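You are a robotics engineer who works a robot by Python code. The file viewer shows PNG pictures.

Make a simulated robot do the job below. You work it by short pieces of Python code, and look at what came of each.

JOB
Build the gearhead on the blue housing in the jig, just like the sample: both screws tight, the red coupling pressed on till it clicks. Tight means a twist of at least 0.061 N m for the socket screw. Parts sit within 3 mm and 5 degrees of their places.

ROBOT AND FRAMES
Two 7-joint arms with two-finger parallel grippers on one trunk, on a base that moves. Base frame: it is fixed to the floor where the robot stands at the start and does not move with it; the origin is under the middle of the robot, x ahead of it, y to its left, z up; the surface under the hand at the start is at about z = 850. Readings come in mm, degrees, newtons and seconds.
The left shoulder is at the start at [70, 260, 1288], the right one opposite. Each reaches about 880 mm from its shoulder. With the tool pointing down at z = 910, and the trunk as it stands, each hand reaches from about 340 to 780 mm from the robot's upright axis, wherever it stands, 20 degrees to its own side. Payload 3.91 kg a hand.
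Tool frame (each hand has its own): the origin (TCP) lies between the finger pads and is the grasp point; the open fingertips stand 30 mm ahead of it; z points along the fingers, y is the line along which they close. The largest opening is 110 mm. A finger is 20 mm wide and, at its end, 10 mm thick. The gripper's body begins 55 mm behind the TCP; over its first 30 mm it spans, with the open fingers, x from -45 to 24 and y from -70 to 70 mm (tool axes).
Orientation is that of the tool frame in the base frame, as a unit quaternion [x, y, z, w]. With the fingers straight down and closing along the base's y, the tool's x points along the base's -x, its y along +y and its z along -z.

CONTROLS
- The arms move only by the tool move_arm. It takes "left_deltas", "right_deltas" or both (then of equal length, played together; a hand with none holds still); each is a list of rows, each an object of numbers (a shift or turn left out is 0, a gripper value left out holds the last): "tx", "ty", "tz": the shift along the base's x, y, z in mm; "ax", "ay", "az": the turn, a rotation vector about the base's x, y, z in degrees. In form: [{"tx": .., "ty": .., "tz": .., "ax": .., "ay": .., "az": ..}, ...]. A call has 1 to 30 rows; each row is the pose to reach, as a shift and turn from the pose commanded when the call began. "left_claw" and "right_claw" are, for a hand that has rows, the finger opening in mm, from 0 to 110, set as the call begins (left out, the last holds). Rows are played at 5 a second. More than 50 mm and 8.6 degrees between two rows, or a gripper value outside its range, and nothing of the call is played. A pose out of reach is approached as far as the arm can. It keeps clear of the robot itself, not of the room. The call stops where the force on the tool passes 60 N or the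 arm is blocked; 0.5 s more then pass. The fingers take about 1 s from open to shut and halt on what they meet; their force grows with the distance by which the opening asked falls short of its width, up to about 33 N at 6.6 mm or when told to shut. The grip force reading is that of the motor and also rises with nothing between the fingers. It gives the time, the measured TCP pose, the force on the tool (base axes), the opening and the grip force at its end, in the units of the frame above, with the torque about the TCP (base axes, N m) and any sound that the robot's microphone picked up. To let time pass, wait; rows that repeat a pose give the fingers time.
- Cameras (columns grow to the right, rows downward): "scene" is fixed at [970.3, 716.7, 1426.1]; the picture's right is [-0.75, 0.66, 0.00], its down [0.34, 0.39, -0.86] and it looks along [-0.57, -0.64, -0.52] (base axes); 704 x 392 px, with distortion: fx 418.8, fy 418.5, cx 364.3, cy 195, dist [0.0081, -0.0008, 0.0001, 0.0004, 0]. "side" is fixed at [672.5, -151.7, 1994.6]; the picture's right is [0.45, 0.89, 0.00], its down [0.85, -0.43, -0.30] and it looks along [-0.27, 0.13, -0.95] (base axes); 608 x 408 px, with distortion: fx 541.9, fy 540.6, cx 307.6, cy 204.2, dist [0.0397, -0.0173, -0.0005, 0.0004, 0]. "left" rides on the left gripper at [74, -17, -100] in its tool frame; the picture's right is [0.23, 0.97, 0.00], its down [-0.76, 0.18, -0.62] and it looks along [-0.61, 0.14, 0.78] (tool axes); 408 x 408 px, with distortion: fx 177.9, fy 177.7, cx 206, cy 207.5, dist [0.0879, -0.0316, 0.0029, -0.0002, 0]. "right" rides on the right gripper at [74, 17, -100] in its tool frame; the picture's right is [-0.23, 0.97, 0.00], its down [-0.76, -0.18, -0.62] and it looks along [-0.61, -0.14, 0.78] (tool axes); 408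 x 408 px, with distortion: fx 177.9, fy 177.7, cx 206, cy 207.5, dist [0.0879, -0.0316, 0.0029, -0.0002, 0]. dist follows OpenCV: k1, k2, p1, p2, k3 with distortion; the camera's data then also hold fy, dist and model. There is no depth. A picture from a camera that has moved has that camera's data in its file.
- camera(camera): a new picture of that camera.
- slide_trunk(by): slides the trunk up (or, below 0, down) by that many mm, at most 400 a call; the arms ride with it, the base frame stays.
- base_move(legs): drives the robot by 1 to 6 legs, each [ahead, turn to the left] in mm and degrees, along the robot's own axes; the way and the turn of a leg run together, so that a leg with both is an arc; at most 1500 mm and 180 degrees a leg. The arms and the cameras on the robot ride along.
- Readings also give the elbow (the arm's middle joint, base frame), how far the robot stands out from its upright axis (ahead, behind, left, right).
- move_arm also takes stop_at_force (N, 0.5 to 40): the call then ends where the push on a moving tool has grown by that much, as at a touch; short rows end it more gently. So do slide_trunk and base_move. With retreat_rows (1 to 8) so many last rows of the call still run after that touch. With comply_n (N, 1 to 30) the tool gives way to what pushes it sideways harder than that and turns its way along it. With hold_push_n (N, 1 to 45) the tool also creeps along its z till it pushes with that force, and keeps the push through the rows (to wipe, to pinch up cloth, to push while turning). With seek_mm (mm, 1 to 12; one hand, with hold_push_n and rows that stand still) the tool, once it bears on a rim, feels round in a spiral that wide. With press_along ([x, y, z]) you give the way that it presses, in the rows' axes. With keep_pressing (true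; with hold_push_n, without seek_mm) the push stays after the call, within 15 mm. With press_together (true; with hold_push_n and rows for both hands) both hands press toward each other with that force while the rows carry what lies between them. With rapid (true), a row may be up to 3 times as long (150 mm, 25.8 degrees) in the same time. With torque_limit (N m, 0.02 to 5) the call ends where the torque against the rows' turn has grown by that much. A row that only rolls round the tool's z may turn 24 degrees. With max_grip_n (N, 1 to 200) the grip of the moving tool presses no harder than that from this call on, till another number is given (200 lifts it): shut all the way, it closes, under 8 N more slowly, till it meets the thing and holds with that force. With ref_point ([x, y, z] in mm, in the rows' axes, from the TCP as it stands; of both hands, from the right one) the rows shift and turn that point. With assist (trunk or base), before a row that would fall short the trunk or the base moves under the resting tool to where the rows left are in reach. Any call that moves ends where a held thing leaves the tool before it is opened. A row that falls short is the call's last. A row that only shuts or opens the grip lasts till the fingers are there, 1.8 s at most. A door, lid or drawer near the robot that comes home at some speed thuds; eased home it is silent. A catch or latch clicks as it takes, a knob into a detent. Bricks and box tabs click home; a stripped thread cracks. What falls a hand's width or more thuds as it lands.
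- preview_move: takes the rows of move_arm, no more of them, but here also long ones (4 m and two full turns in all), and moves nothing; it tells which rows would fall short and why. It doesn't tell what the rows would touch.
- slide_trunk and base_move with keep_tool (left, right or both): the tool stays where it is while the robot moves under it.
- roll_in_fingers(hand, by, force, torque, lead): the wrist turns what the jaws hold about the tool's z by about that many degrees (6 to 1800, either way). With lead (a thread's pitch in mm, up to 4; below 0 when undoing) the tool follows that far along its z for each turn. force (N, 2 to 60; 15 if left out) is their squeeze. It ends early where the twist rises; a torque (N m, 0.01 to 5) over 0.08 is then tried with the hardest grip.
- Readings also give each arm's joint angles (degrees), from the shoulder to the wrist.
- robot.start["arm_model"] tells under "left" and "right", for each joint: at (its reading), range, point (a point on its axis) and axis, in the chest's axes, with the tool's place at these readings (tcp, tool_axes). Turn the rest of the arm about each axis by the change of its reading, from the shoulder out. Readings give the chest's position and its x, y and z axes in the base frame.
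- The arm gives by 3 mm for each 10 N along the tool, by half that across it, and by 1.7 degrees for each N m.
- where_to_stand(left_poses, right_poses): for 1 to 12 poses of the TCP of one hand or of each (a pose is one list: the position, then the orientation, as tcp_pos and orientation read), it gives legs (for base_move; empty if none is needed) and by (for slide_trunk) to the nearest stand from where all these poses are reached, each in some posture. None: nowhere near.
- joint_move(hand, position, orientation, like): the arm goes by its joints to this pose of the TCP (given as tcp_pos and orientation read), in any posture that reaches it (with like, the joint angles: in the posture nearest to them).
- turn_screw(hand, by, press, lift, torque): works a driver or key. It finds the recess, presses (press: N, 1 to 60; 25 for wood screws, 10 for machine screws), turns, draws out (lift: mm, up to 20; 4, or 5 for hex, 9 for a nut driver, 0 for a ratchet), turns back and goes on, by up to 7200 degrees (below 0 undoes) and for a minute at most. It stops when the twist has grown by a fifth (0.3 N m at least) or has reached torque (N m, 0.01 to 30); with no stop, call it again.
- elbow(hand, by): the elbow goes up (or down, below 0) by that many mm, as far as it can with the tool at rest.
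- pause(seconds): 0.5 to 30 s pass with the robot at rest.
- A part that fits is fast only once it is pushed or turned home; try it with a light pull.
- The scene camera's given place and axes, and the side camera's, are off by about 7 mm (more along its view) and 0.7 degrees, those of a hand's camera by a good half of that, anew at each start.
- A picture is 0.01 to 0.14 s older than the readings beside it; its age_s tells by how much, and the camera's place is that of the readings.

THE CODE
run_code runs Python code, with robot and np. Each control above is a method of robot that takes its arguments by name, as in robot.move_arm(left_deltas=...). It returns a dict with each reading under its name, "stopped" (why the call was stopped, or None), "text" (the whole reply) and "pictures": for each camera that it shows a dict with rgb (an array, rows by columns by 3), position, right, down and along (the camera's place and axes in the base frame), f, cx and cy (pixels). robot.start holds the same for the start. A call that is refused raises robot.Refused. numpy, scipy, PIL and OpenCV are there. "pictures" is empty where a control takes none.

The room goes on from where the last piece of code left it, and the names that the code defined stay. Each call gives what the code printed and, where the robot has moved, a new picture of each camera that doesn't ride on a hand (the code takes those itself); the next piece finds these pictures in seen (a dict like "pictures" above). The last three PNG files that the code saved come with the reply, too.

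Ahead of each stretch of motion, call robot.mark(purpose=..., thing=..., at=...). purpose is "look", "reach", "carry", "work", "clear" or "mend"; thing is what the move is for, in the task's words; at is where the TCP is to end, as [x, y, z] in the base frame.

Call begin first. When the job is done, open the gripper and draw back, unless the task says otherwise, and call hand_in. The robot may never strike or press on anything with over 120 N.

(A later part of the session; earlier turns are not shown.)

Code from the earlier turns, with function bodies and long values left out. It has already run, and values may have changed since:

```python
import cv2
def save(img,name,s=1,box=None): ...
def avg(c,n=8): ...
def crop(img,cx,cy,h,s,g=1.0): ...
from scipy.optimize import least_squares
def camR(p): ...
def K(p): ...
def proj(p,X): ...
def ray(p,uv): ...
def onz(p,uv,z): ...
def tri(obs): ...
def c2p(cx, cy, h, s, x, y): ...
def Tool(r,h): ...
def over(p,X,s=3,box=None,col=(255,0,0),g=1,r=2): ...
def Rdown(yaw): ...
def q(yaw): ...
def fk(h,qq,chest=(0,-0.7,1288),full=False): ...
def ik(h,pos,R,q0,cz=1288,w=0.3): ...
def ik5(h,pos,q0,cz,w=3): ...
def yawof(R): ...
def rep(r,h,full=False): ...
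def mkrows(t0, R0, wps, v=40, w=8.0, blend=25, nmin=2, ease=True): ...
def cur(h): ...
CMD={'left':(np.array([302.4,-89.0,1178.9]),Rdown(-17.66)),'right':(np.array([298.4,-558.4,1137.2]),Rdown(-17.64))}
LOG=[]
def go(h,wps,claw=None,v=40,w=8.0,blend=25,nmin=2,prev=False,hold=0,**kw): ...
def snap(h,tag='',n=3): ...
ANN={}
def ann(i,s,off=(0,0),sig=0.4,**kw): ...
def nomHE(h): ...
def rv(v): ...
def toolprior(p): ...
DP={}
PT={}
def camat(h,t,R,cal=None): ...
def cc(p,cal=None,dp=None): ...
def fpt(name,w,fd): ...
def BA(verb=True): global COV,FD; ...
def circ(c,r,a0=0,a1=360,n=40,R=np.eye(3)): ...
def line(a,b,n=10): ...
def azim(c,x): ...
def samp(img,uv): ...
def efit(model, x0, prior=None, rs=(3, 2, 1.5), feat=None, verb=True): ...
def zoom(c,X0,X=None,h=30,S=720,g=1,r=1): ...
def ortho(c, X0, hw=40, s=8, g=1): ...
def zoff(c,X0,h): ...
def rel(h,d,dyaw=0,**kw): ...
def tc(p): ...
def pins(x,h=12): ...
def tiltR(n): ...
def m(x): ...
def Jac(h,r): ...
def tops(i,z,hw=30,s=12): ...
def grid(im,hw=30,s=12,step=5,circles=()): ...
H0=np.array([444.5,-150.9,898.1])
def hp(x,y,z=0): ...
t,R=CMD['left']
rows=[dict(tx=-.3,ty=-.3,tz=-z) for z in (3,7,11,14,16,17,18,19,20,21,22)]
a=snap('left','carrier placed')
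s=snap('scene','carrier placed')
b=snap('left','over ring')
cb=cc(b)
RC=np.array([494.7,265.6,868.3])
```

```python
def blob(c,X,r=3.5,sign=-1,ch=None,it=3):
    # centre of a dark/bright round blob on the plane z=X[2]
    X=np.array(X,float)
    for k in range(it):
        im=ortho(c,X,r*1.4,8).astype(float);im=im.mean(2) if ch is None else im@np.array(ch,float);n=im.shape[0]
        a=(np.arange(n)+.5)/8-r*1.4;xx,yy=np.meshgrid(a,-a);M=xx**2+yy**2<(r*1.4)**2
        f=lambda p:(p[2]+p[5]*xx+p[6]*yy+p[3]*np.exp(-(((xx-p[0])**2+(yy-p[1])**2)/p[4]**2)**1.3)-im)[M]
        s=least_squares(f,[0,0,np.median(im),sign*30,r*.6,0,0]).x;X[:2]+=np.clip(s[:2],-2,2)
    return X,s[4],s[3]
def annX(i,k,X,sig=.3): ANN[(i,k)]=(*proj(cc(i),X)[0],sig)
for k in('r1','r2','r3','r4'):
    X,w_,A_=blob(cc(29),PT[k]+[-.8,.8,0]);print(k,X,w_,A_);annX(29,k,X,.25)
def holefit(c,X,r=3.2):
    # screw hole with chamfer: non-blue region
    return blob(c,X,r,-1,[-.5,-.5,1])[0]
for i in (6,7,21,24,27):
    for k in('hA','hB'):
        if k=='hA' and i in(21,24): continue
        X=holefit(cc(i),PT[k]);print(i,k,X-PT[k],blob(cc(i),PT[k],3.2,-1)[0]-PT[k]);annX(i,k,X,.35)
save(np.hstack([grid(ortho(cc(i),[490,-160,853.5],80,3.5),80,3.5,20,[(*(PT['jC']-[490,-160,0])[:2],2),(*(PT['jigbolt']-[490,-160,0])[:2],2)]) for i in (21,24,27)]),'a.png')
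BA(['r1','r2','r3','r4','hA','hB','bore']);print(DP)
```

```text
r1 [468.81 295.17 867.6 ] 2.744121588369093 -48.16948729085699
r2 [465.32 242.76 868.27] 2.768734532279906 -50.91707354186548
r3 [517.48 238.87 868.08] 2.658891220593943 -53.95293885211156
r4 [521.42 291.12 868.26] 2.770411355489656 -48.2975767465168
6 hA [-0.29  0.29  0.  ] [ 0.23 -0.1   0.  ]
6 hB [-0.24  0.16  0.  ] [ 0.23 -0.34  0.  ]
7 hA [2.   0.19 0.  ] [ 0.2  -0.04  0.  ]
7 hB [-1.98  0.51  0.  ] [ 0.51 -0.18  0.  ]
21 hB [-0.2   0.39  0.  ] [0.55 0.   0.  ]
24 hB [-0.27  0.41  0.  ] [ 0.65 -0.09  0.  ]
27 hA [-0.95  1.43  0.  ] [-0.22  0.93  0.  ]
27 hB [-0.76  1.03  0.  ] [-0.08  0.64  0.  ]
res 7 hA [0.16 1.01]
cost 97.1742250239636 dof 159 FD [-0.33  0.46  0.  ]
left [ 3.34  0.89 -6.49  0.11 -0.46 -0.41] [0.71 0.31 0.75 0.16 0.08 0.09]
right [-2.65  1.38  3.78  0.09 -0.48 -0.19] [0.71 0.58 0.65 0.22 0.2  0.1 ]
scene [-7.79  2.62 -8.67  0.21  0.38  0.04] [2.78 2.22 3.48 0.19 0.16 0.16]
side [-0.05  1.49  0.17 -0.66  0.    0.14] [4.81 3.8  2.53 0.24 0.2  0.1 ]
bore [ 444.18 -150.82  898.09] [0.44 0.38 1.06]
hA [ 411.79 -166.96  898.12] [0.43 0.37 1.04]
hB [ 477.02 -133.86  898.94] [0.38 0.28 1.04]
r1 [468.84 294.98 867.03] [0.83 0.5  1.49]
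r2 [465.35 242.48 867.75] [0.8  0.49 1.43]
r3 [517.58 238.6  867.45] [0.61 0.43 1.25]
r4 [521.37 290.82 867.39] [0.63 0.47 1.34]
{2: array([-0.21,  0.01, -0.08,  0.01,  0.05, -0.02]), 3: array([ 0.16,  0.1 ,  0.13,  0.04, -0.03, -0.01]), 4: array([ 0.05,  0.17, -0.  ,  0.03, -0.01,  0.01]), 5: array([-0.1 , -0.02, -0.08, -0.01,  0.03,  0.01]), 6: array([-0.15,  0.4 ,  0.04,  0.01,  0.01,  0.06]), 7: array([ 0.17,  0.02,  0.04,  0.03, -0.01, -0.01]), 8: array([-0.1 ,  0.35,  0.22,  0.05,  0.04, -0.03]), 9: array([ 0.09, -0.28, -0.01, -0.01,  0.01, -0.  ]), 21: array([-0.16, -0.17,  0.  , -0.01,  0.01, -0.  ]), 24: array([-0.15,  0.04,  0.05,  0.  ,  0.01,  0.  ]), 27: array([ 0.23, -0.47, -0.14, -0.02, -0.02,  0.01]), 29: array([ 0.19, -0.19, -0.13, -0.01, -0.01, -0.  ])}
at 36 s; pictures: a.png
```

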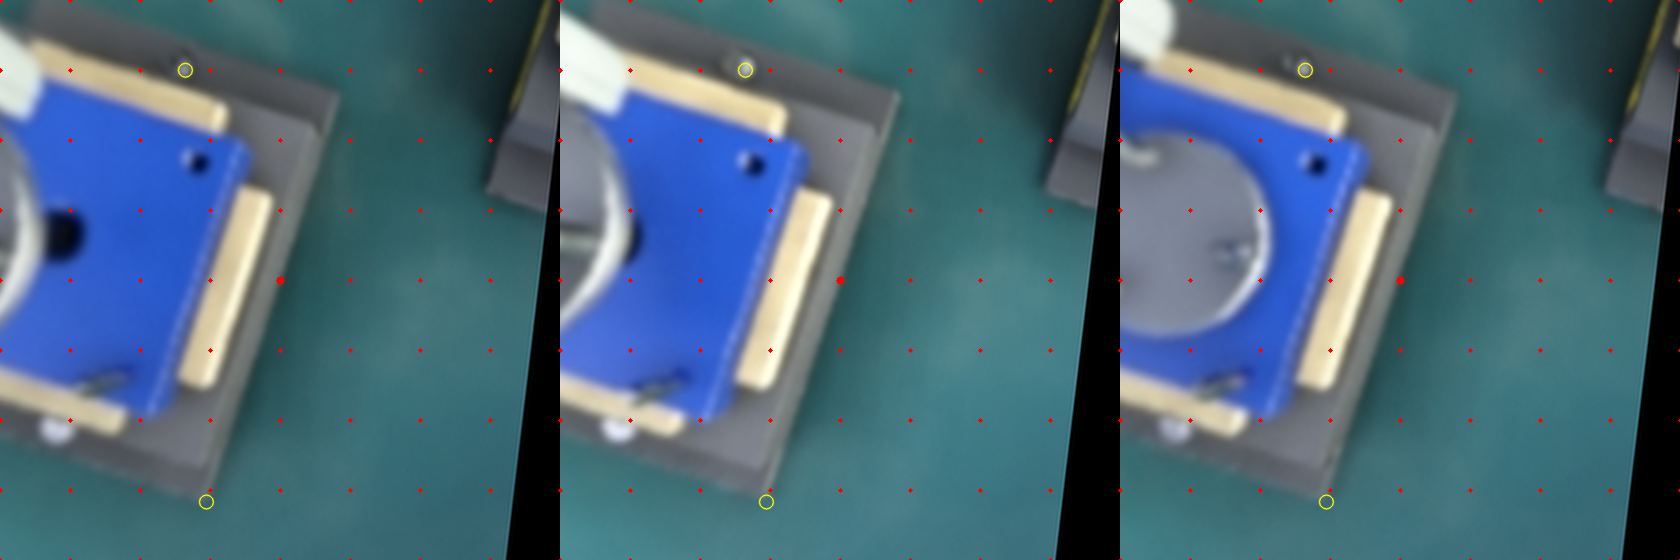

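```python
ann(7,4,hA=(1269,720,.5),hB=(1120,644,.5))
RC=np.array([493.3,266.7,867.5])
def est(h,p=None):
    p=p or snap(h,'est',1); return cc(p)['tcp']
def goto(h,X,R=None,now=None,**kw):
    # move so that the measured TCP ends at X, keeping the present lag
    now=est(h) if now is None else now
    return go(h,[(CMD[h][0]+np.array(X,float)-now,R)],**kw)
def polar(c,X,r0,r1,s=10,g=1,yaw=0):
    a=np.radians((np.arange(1440)+.5)/4+yaw);r=np.linspace(r1,r0,int((r1-r0)*s));aa,rr=np.meshgrid(a,r)
    uv=proj(c,np.c_[X[0]+(rr*np.cos(aa)).ravel(),X[1]+(rr*np.sin(aa)).ravel(),np.full(aa.size,X[2])]).reshape(*aa.shape,2).astype(np.float32)
    return (255*(cv2.remap(c['rgb'],uv[...,0],uv[...,1],cv2.INTER_LANCZOS4)/255.)**g).astype(np.uint8)
robot.mark(purpose='reach',thing='ring gear',at=[493.3,266.7,884])
goto('left',[493.3,267.7,884.5],Rdown(175.8),now=cc(29)['tcp'],v=25,claw=80)
a=snap('left','ring pregrasp');print(cc(a)['tcp'])
goto('left',[493.3,266.7,884],now=cc(a)['tcp'],claw=0,nmin=1,hold=3)
a=snap('left','ring gripped');print(cc(a)['tcp'],a['i'])
zt=867.5-cc(a)['tcp'][2]
hs=np.array([blob(tc(a),[x,y,zt])[0] for x,y in((-26,-26),(26,-26),(26,26),(-26,26))]);print(hs,hs.mean(0))
save(grid(ortho(tc(a),[0,0,zt],50,8,.6),50,8,10,[(x,y,2.5) for x,y,z in hs]),'a.png')
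im=np.vstack([polar(cc(29),RC,20,35,g=.6,yaw=-4.2),polar(tc(a),hs.mean(0),20,35,g=.6,yaw=180)]);im[::6,::40]=(255,0,0);save(im,'b.png')
```

```text
left t=37.1 [494.4 265.4 885.1] yaw 175.6 tilt [ 0.11 -0.  ] F [0.2, -0.4, 0.1] T [-0.01, 0.0, -0.02] w 79.8 gf 0.2 stop None
    left joints allow a turn about the tool's z of: [150.0, -190.0]
    meas-cmd [ 1.17  0.88 -0.33]
[494.07 265.6  885.03]
left t=38.5 [493.  265.7 885.7] yaw 175.5 tilt [ 0.11 -0.  ] F [1.0, -0.5, 2.6] T [0.09, 0.09, -0.03] w 68.3 gf 32.9 stop None
    left_mean force: [1.05, 0.41, 3.19] | right_mean force: [-0.15, -0.16, 0.14] | left joints allow a turn about the tool's z of: [150.0, -190.0]
    meas-cmd [0.54 0.08 1.31]
[492.4  265.41 885.61] 31
[[-26.53 -26.31 -18.11]
 [ 26.11 -26.36 -18.11]
 [ 26.08  26.15 -18.11]
 [-26.67  26.03 -18.11]] [ -0.25  -0.12 -18.11]
at 39 s; pictures: scene, side, a.png, b.png
```

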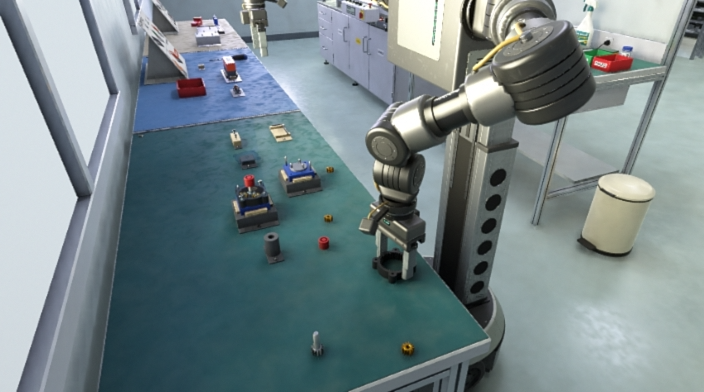

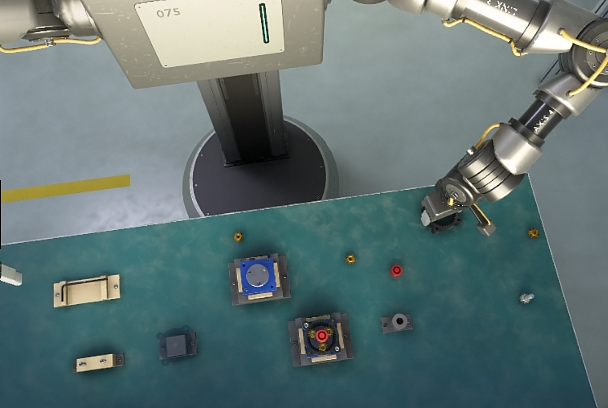

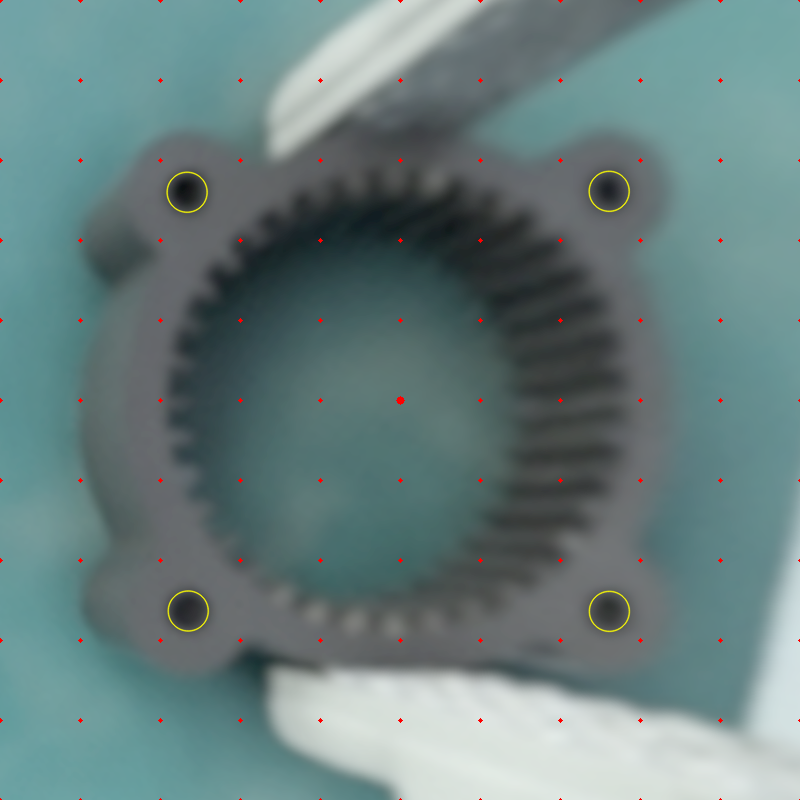

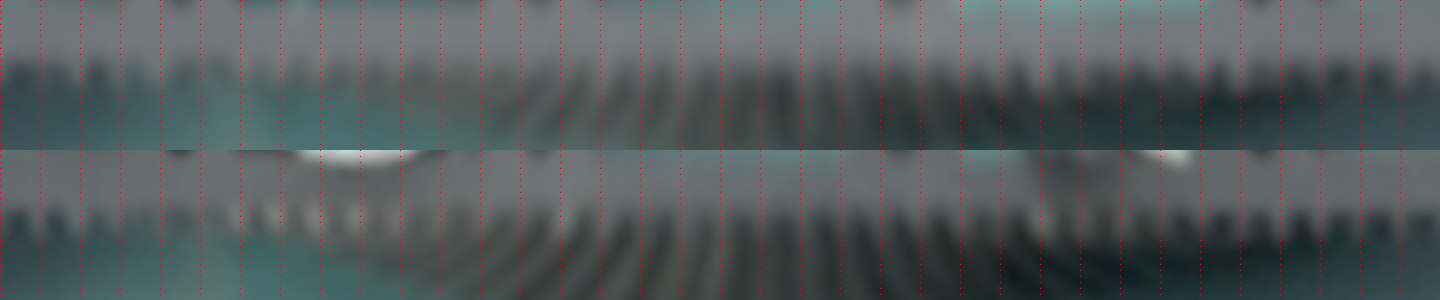

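```python
H0=np.array([444.3,-150.4,898.1]);HY=-18.1
robot.mark(purpose='carry',thing='ring gear',at=[444.3,-150.4,934])
t,R=CMD['left']
go('left',[(t+[0,0,60],None),([480,150,1000],None),([443.3,-148,1005],Rdown(161.8)),([443.1,-149,975],None)],v=45,blend=20)
a=snap('left','ring over');s=snap('scene','ring over');cb=cc(a);print(cb['tcp'],a['i'])
hs=np.array([blob(tc(a),[x,y,zt])[0] for x,y in((-26,-26),(26,-26),(26,26),(-26,26))]);print(hs,hs.mean(0))
D=26.16
HC=[(*(hp(x,y)-H0)[:2],3) for x in(-D,D) for y in(-D,D)]
save(np.hstack([grid(ortho(cb,H0,50,8,.7),50,8,10,HC),zoom(cc(s),H0+[0,0,25],h=25,S=800,g=.7)]),'a.png')
```

```text
left t=41.6 [ 444.3 -146.5  974.8] yaw 161.9 tilt [ 0. -0.] F [-0.4, 0.3, -2.0] T [0.02, 0.0, -0.01] w 68.3 gf 33.1 stop None
    left joints allow a turn about the tool's z of: [190.0, -170.0]
    meas-cmd [ 1.2  2.5 -0.2]
[ 443.92 -146.68  975.54] 32
[[-26.69 -26.38 -18.11]
 [ 26.08 -26.4  -18.11]
 [ 26.17  26.16 -18.11]
 [-26.71  25.99 -18.11]] [ -0.29  -0.16 -18.11]
at 42 s; pictures: scene, side, a.png
```

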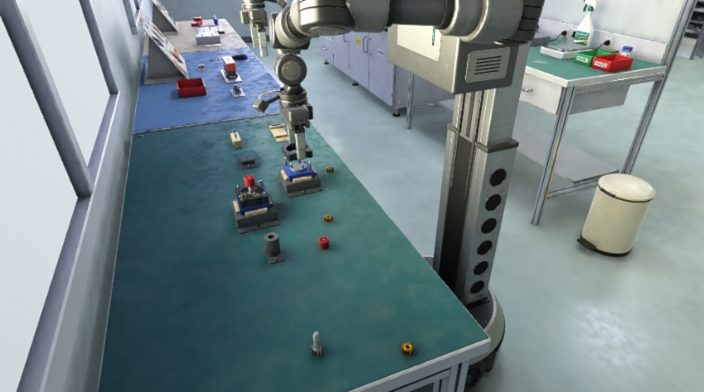

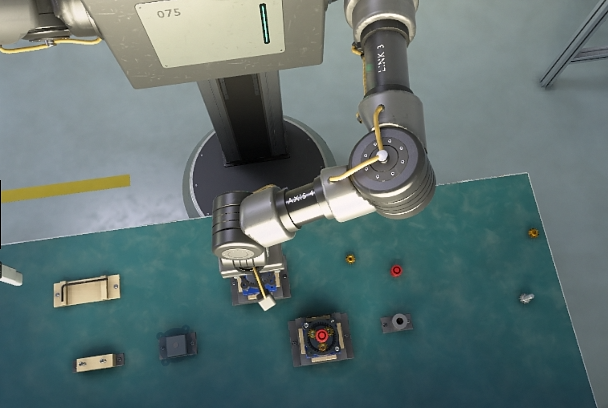

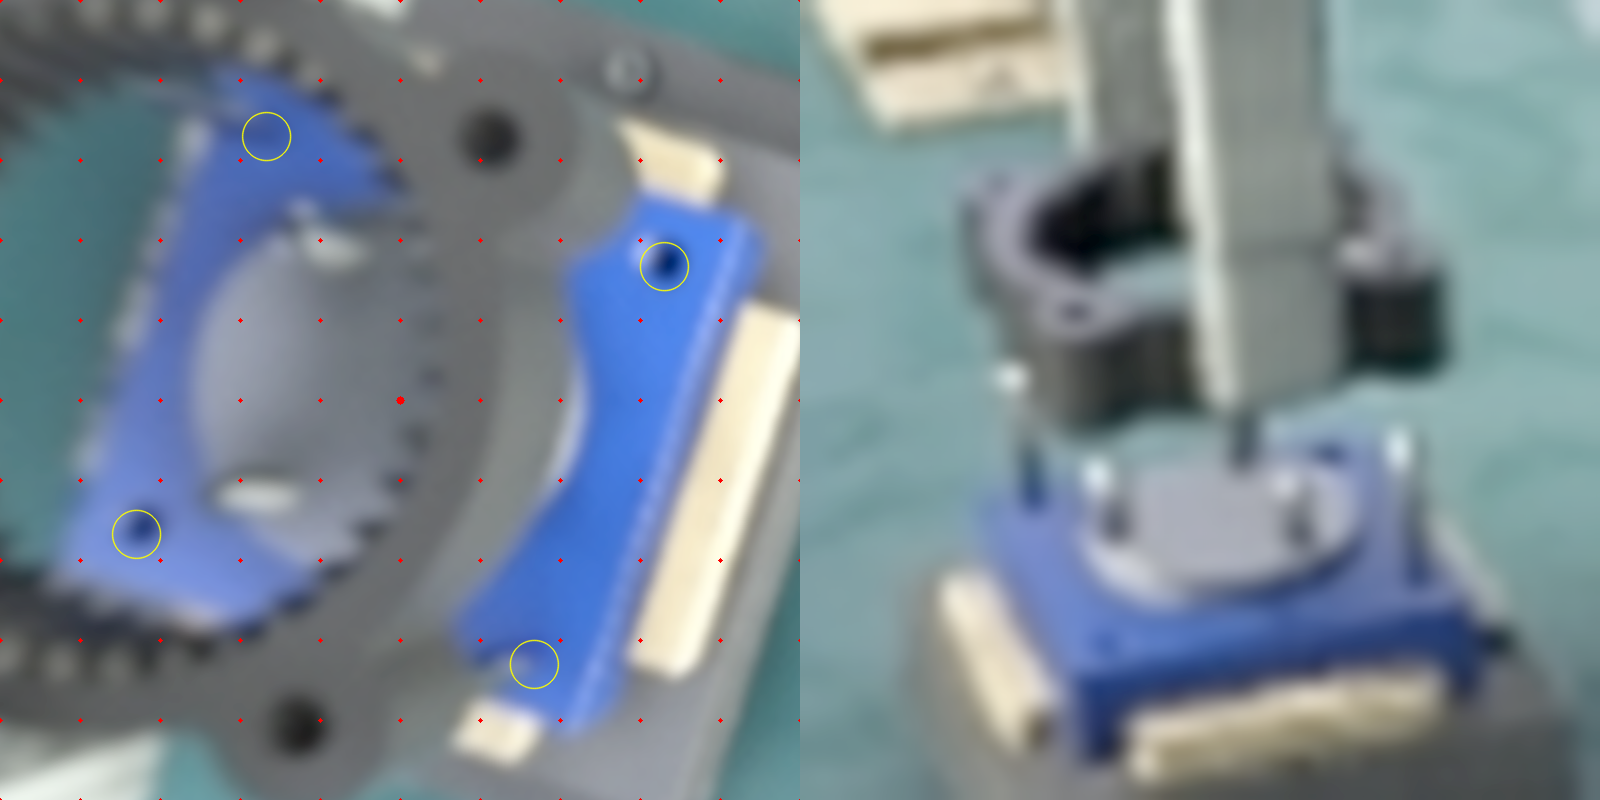

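```python
def hloc(c,keys=('A','B')):
    o=[]
    for k in keys:
        X0=hp(-D,-D) if k=='A' else hp(D,D)
        X=(holefit(c,X0)+blob(c,X0,3.2,-1)[0])/2;o.append(X-X0)
    print('hole offs',np.array(o)[:,:2].ravel(),'tool rel housing',c['tcp']-H0-np.mean(o,0));return c['tcp']-np.mean(o,0)
now=hloc(cb)
t,R=CMD['left'];d=H0[:2]-[.3,.05]-now[:2]
go('left',[(t+[d[0],d[1],-4],None),(t+[d[0],d[1],-8],None)],v=4,blend=1)
a=snap('left','ring over');cb=cc(a);print(cb['tcp']);now=hloc(cb)
save(grid(ortho(cb,H0,50,8,.7),50,8,10,HC),'a.png')
```

```text
hole offs [0.87 1.1  0.21 0.61] tool rel housing [-0.91  2.86 77.44]
left t=43.0 [ 444.4 -152.2  966.2] yaw 161.9 tilt [0.02 0.11] F [0.8, 0.6, -2.4] T [0.01, 0.05, 0.0] w 68.3 gf 33.1 stop None
    left joints allow a turn about the tool's z of: [190.0, -170.0]
    meas-cmd [ 0.69 -0.29 -0.8 ]
[ 443.29 -151.89  966.23]
hole offs [ 0.95  0.22 -1.71  0.66] tool rel housing [-0.63 -1.93 68.13]
at 43 s; pictures: scene, side, a.png
```

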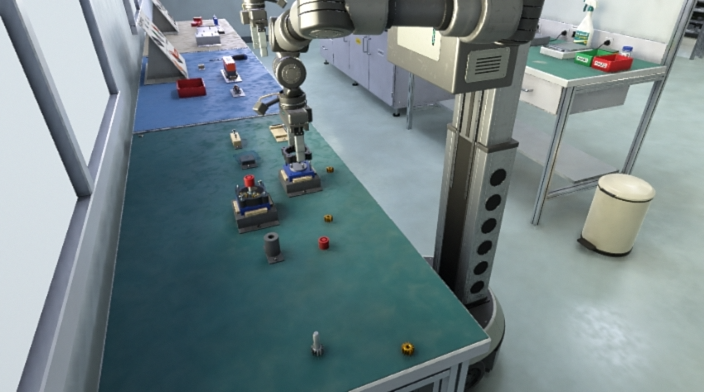

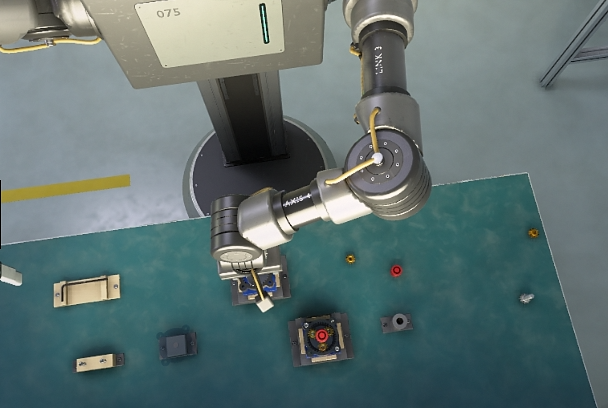

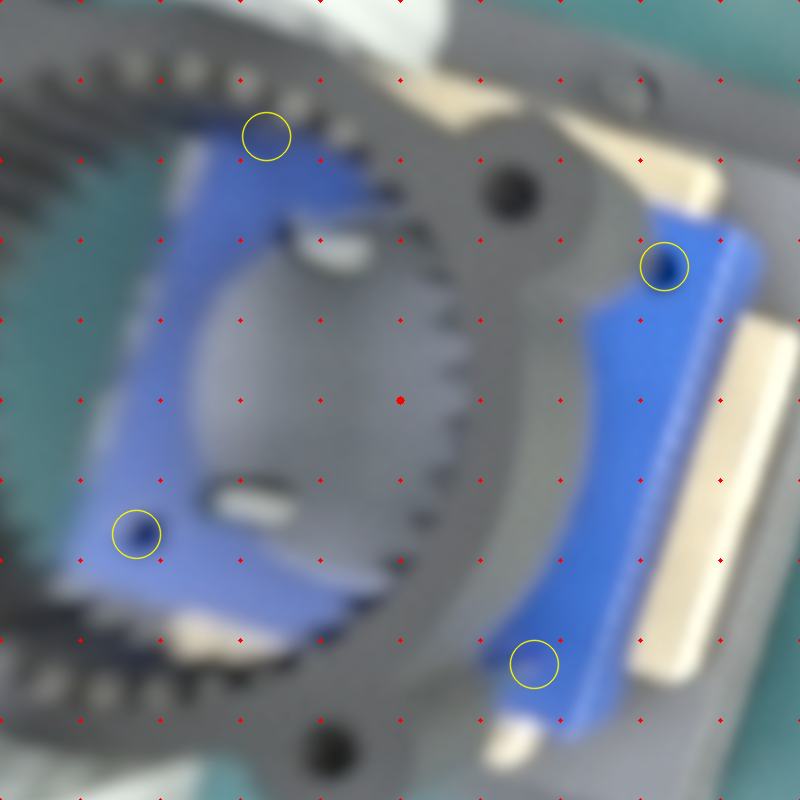

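```python
def rows_(h,lst,claw=None,**kw):
    # lst of (dx,dy,dz,dyaw)
    rows=[dict(tx=float(a[0]),ty=float(a[1]),tz=float(a[2]),az=float(a[3]) if len(a)>3 else 0.) for a in lst]
    t,R=CMD[h];before=cur(h);a={h+'_deltas':rows}
    if claw is not None:a[h+'_claw']=claw
    r=rep(robot.move_arm(**a,**kw),h);e=rows[-1]
    CMD[h]=(t+[e['tx'],e['ty'],e['tz']],rv([0,0,e['az']])@R)
    if r['stopped'] or 'hold_push_n' in kw or 'comply_n' in kw:
        T,RR=cur(h)
        if r['stopped'] and 'on the row' in r['stopped']: CMD[h]=(np.r_[CMD[h][0][:2],T[2]],CMD[h][1] if e['az']==0 else Rdown(yawof(RR)))
        else: CMD[h]=(T,Rdown(yawof(RR)))
    print('    meas-cmd',cur(h)[0]-CMD[h][0]);LOG.append((h,CMD[h],{k:v for k,v in r.items() if k!='pictures'}))
    return r
r=rows_('left',[(.9,1.5,-z) for z in (0.3,1,2,3,4,5,6.5,8,10,12,14)],stop_at_force=4)
a=snap('left','ring on');s=snap('scene','ring on');cb=cc(a);print(cb['tcp'])
save(np.hstack([grid(ortho(cb,H0,50,8,.7),50,8,10,HC),zoom(cc(s),H0+[0,0,25],h=25,S=800,g=.7)]),'a.png')
```

```text
left t=45.4 [ 444.4 -150.5  959. ] yaw 161.7 tilt [-0.13 -0.09] F [-2.0, -0.9, -2.7] T [-0.06, 0.02, -0.08] w 68.3 gf 33.0 stop stopped in row 10 (left hand): the force on the tool changed by as much as was asked; the commanded pose now lies on the row's line, as far along as the tool got
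    left joints allow a turn about the tool's z of: [190.0, -170.0] | stopped in row 10 (left hand): the force on the tool changed by as much as was asked; the commanded pose now lies on the row's line, as far along as the tool got
    meas-cmd [-0.21 -0.09  0.  ]
[ 443.77 -151.16  959.43]
at 45 s; pictures: scene, side, a.png
```

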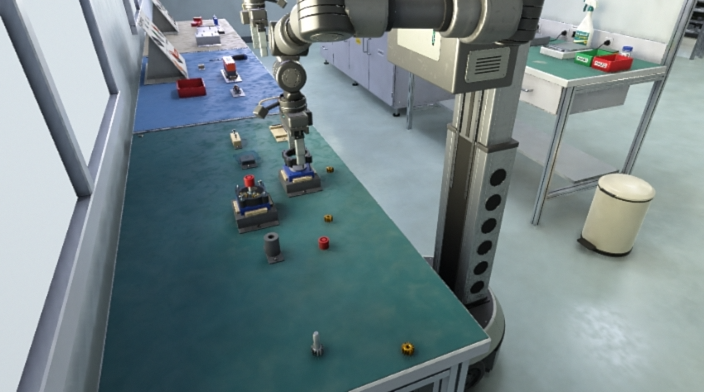

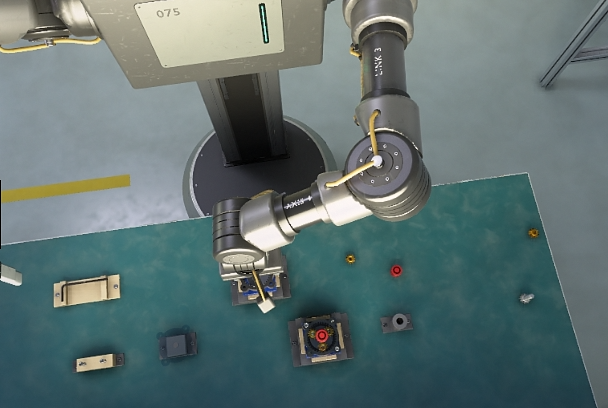

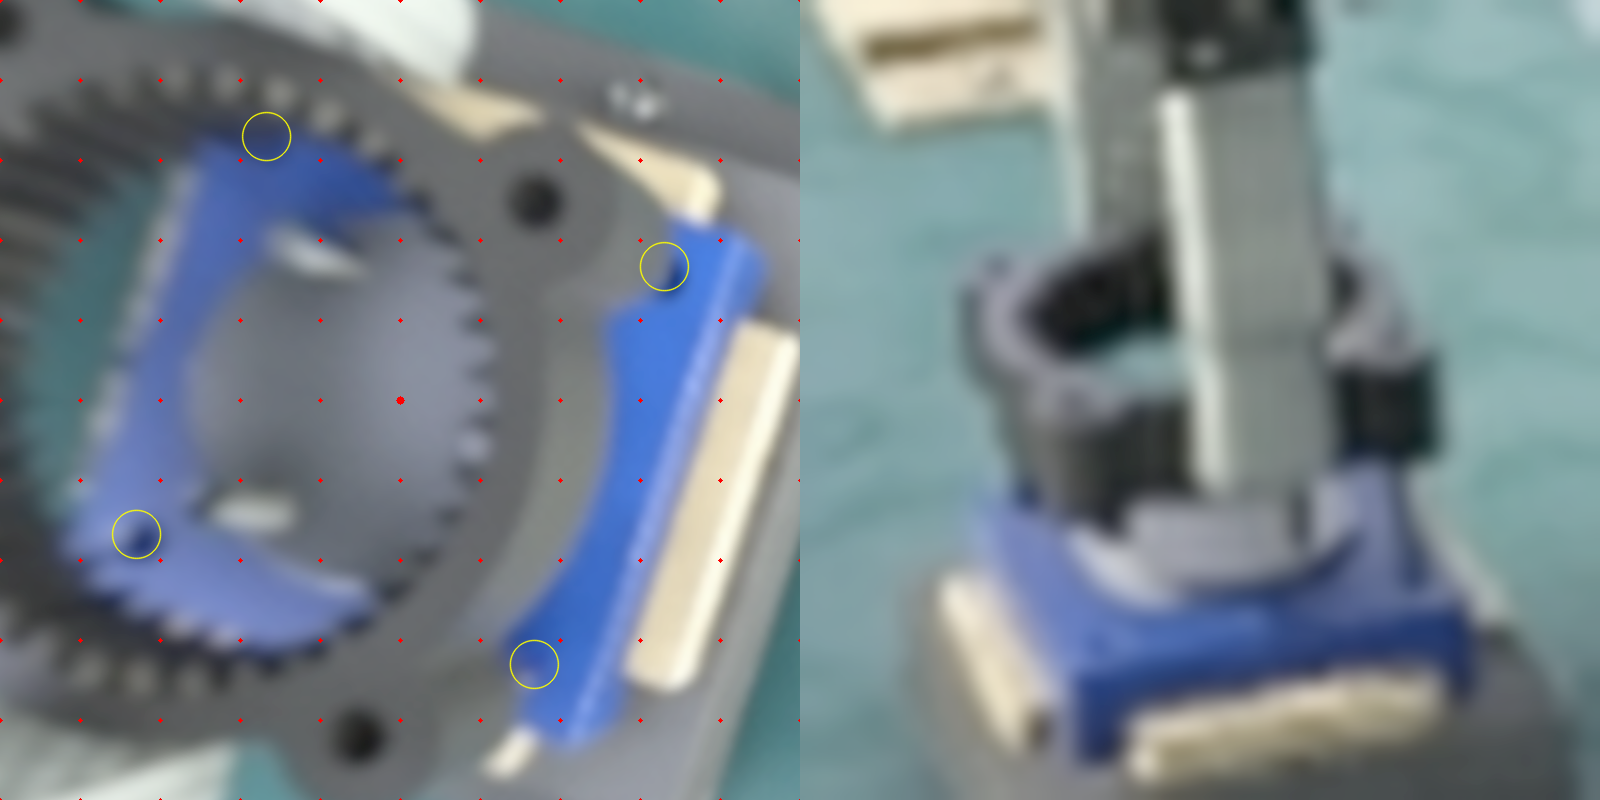

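```python
r=rows_('left',[(-.35,-.2,-z,-.4) for z in (0,1,2,3.5,5,7,9,11,13)],stop_at_force=7)
```

```text
left t=47.6 [ 444.7 -150.1  945.4] yaw 161.4 tilt [ 0.09 -0.13] F [-1.4, -0.2, -1.9] T [0.03, 0.04, 0.05] w 68.3 gf 32.8 stop None
    left joints allow a turn about the tool's z of: [190.0, -170.0]
    meas-cmd [ 0.44  0.51 -0.6 ]
at 48 s; pictures: scene, side
```

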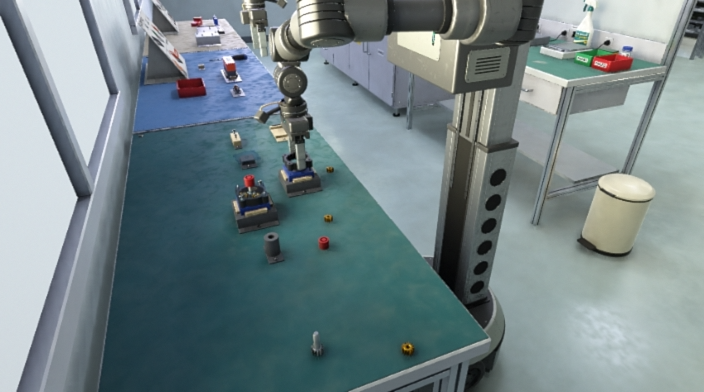

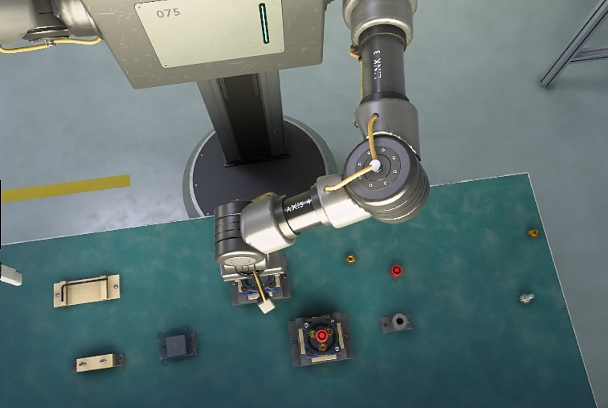

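```python
r=rows_('left',[(-.15,0,-z,.1) for z in (2.5,5,7.5,9,10,11,12,13,14,15,16)],stop_at_force=7)
a=snap('left','ring down');s=snap('scene','ring down');cb=cc(a);print(cb['tcp'],a['i'])
save(np.hstack([grid(ortho(cb,H0+[0,0,17.5],50,8,.7),50,8,10,HC),zoom(cc(s),H0+[0,0,15],h=25,S=800,g=.7)]),'a.png')
```

```text
left t=50.5 [ 443.6 -150.4  933. ] yaw 161.4 tilt [ 0.09 -0.13] F [-1.7, 0.7, -2.6] T [0.02, 0.02, 0.01] w 68.3 gf 32.8 stop stopped in row 11 (left hand): the force on the tool changed by as much as was asked; the commanded pose now lies on the row's line, as far along as the tool got
    left joints allow a turn about the tool's z of: [190.0, -170.0] | stopped in row 11 (left hand): the force on the tool changed by as much as was asked; the commanded pose now lies on the row's line, as far along as the tool got
    meas-cmd [-0.51  0.21  0.  ]
[ 443.01 -150.3   933.06] 37
at 50 s; pictures: scene, side, a.png
```

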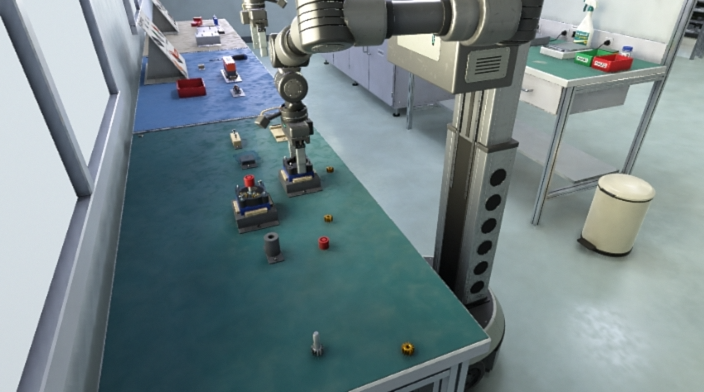

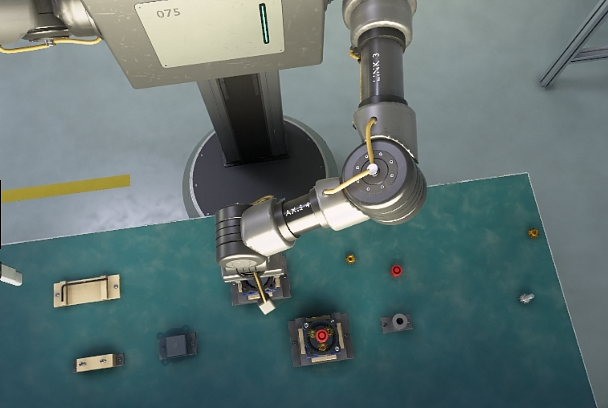

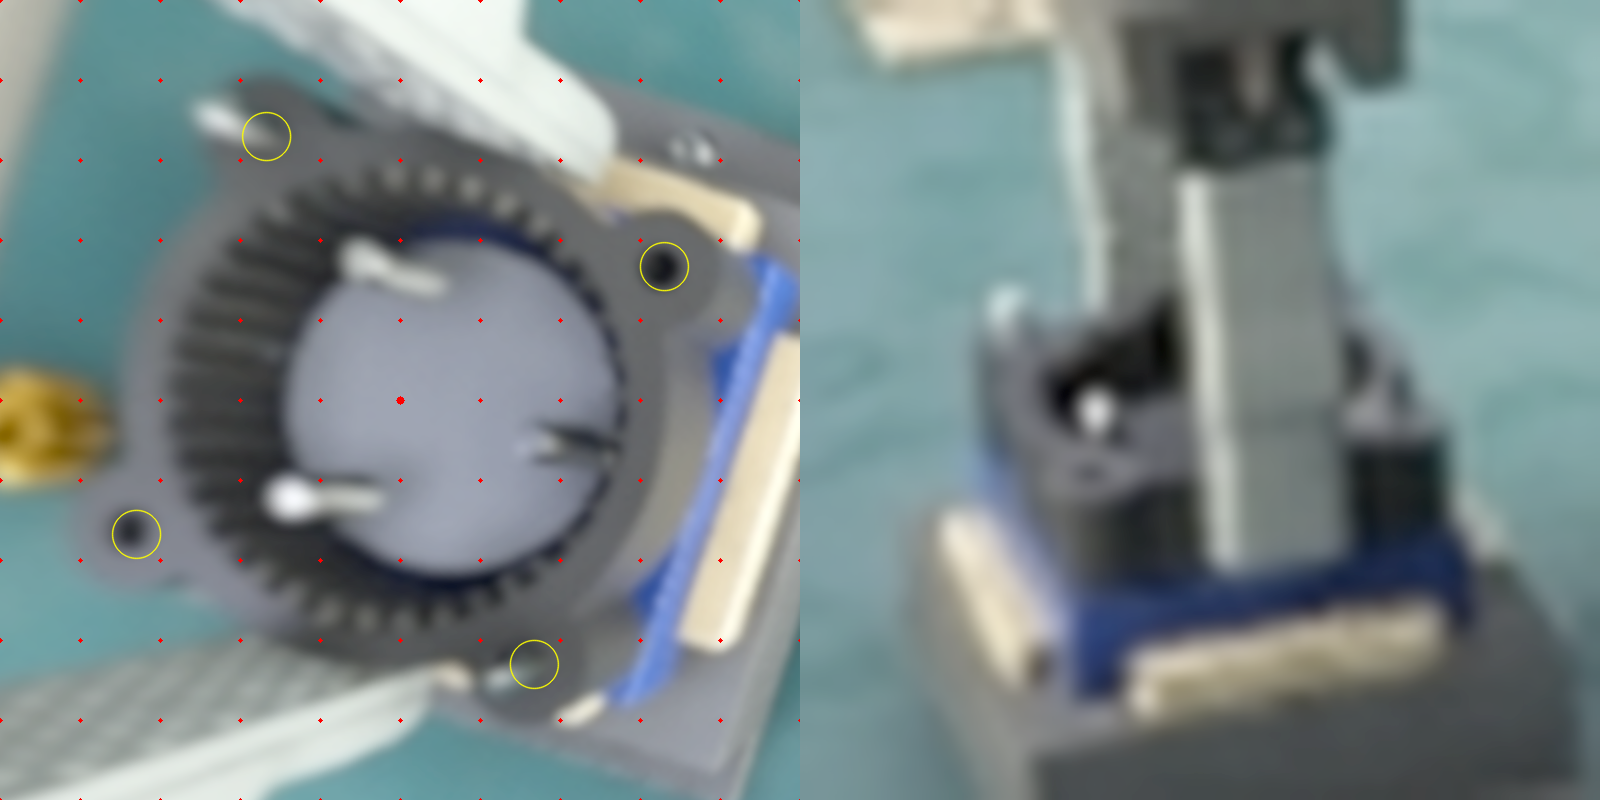

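```python
H0=np.array([443.9,-150.4,898.1]);HY=-18.4
robot.mark(purpose='clear',thing='ring gear',at=[444,-150,975])
rel('left',[0,0,0],claw=80,nmin=1,hold=1)
rel('left',[0,0,42],v=30)
a=snap('left','ring placed');cb=cc(a);print(a['i'])
PINC=lambda th:[(18*np.cos(np.radians(th+120*k)),18*np.sin(np.radians(th+120*k)),2.5) for k in range(3)]
HC=[(*(hp(x,y)-H0)[:2],2.5) for x in(-D,D) for y in(-D,D)]
save(np.hstack([grid(ortho(cb,H0+[0,0,17],40,10,.7),40,10,10,HC+PINC(-17)),grid(ortho(cc(6),PT['pl1'],20,20),20,20,5,[(0,0,10.5)])]),'a.png')
go('left',[([350,-152.6,975],None),([340,-152.6,915],None),([340,-152.6,885],None)],prev=True)
print(PT['pl1'],PT['pl2'],PT['pl3'])
```

```text
left t=51.5 [ 443.2 -149.   933.5] yaw 161.4 tilt [ 0.09 -0.13] F [0.7, 0.4, 0.4] T [0.05, 0.0, 0.03] w 80.3 gf 0.1 stop None
    left_mean force: [-0.21, -0.04, -0.4] | right_mean force: [0.16, -0.13, 0.24] | left joints allow a turn about the tool's z of: [190.0, -170.0]
    meas-cmd [-0.91  1.61  0.5 ]
left t=52.5 [ 444.1 -150.2  975.1] yaw 161.4 tilt [ 0.09 -0.13] F [0.0, -0.9, 0.4] T [-0.02, -0.01, 0.01] w 80.3 gf 0.1 stop None
    left joints allow a turn about the tool's z of: [190.0, -170.0]
    meas-cmd [-0.01  0.41  0.1 ]
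39
6 every row is in reach
[ 340.28 -151.99  860.96] [490.8   42.32 859.98] [615.45 424.08 858.81]
at 53 s; pictures: scene, side, a.png
```

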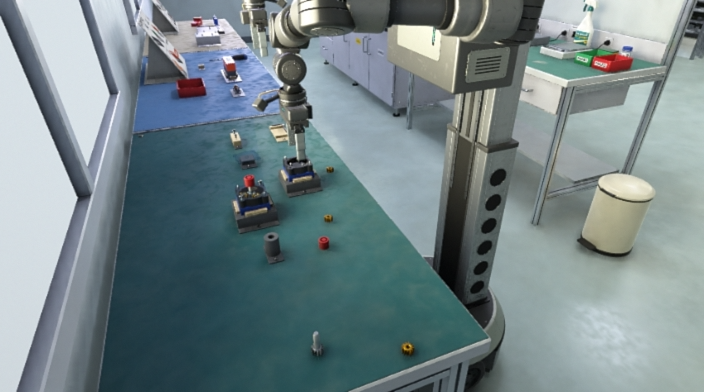

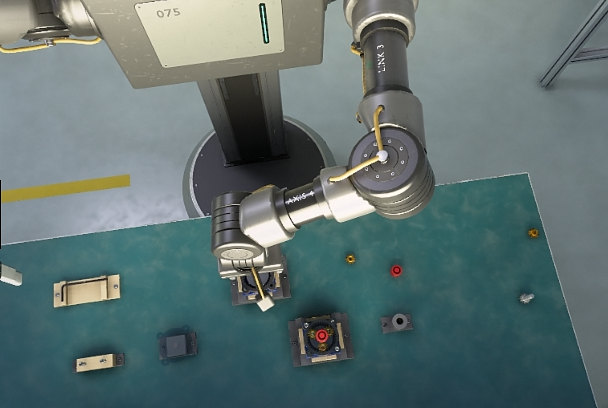

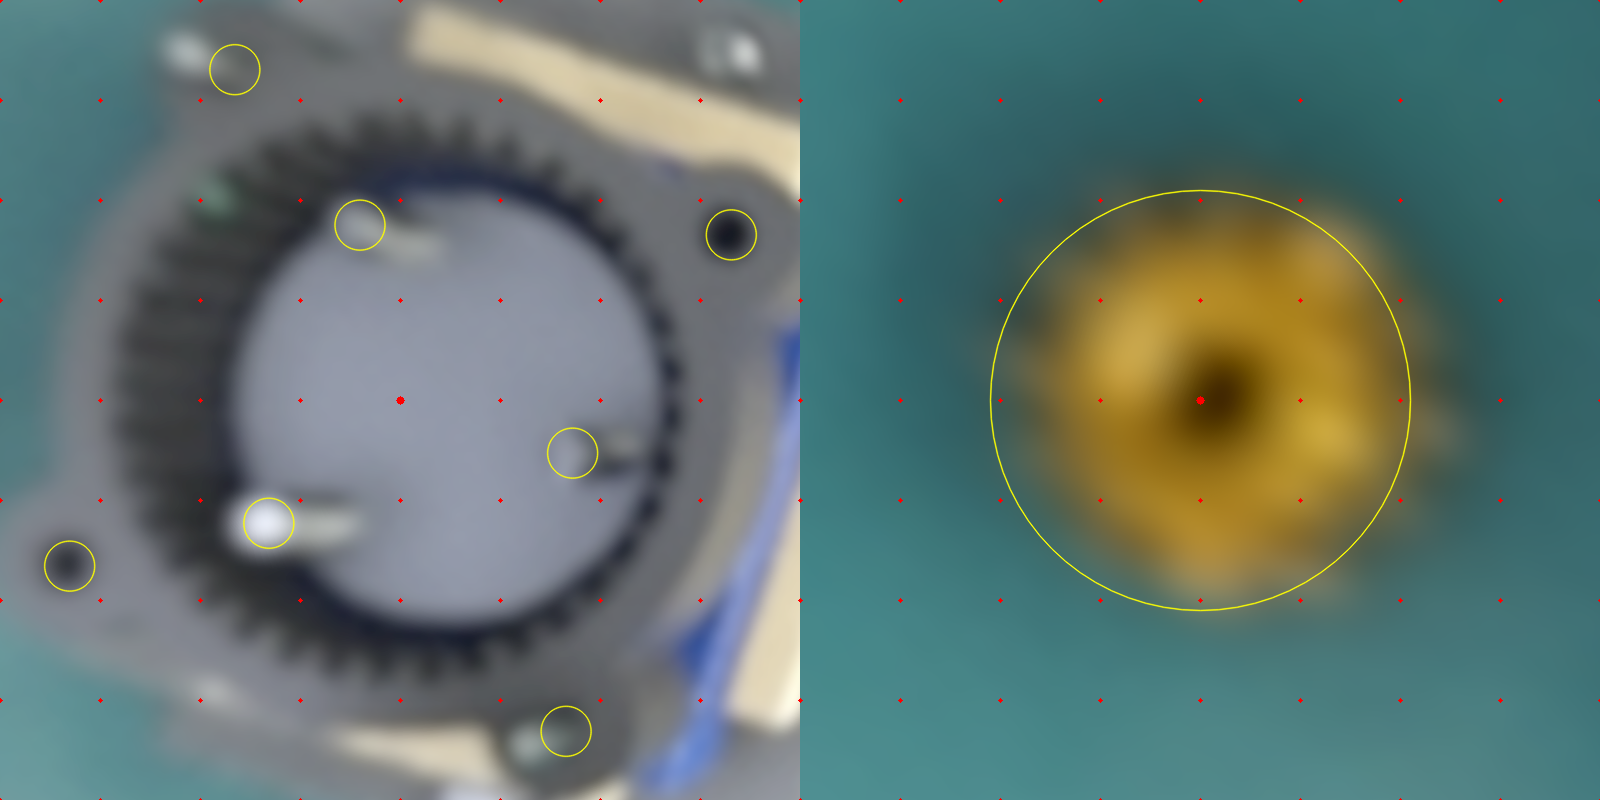

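```python
robot.mark(purpose='reach',thing='first planet gear',at=[340.6,-152,886])
go('left',[([348,-152,975],Rdown(157)),([340.6,-152,930],None),([340.6,-152,900],None)],claw=36,v=35,hold=1)
a=snap('left','pl1 pre');cb=cc(a);print(a['i'],cb['tcp'])
save(np.hstack([grid(ortho(cb,[340.6,-152,860.5],20,20),20,20,5,[(0,0,10.5),(0,0,3)]),zoom(cb,[340.6,-152,860.5],h=40,S=800)]),'a.png')
```

```text
left t=54.5 [ 343.1 -152.3  902.2] yaw 157.2 tilt [ 0.09 -0.14] F [0.5, 0.1, -0.9] T [-0.03, -0.01, 0.03] w 36.0 gf 0.0 stop None
    left joints allow a turn about the tool's z of: [200.0, -160.0]
    meas-cmd [ 2.5 -0.3  2.2]
40 [ 341.22 -152.34  901.65]
at 54 s; pictures: scene, side, a.png
```

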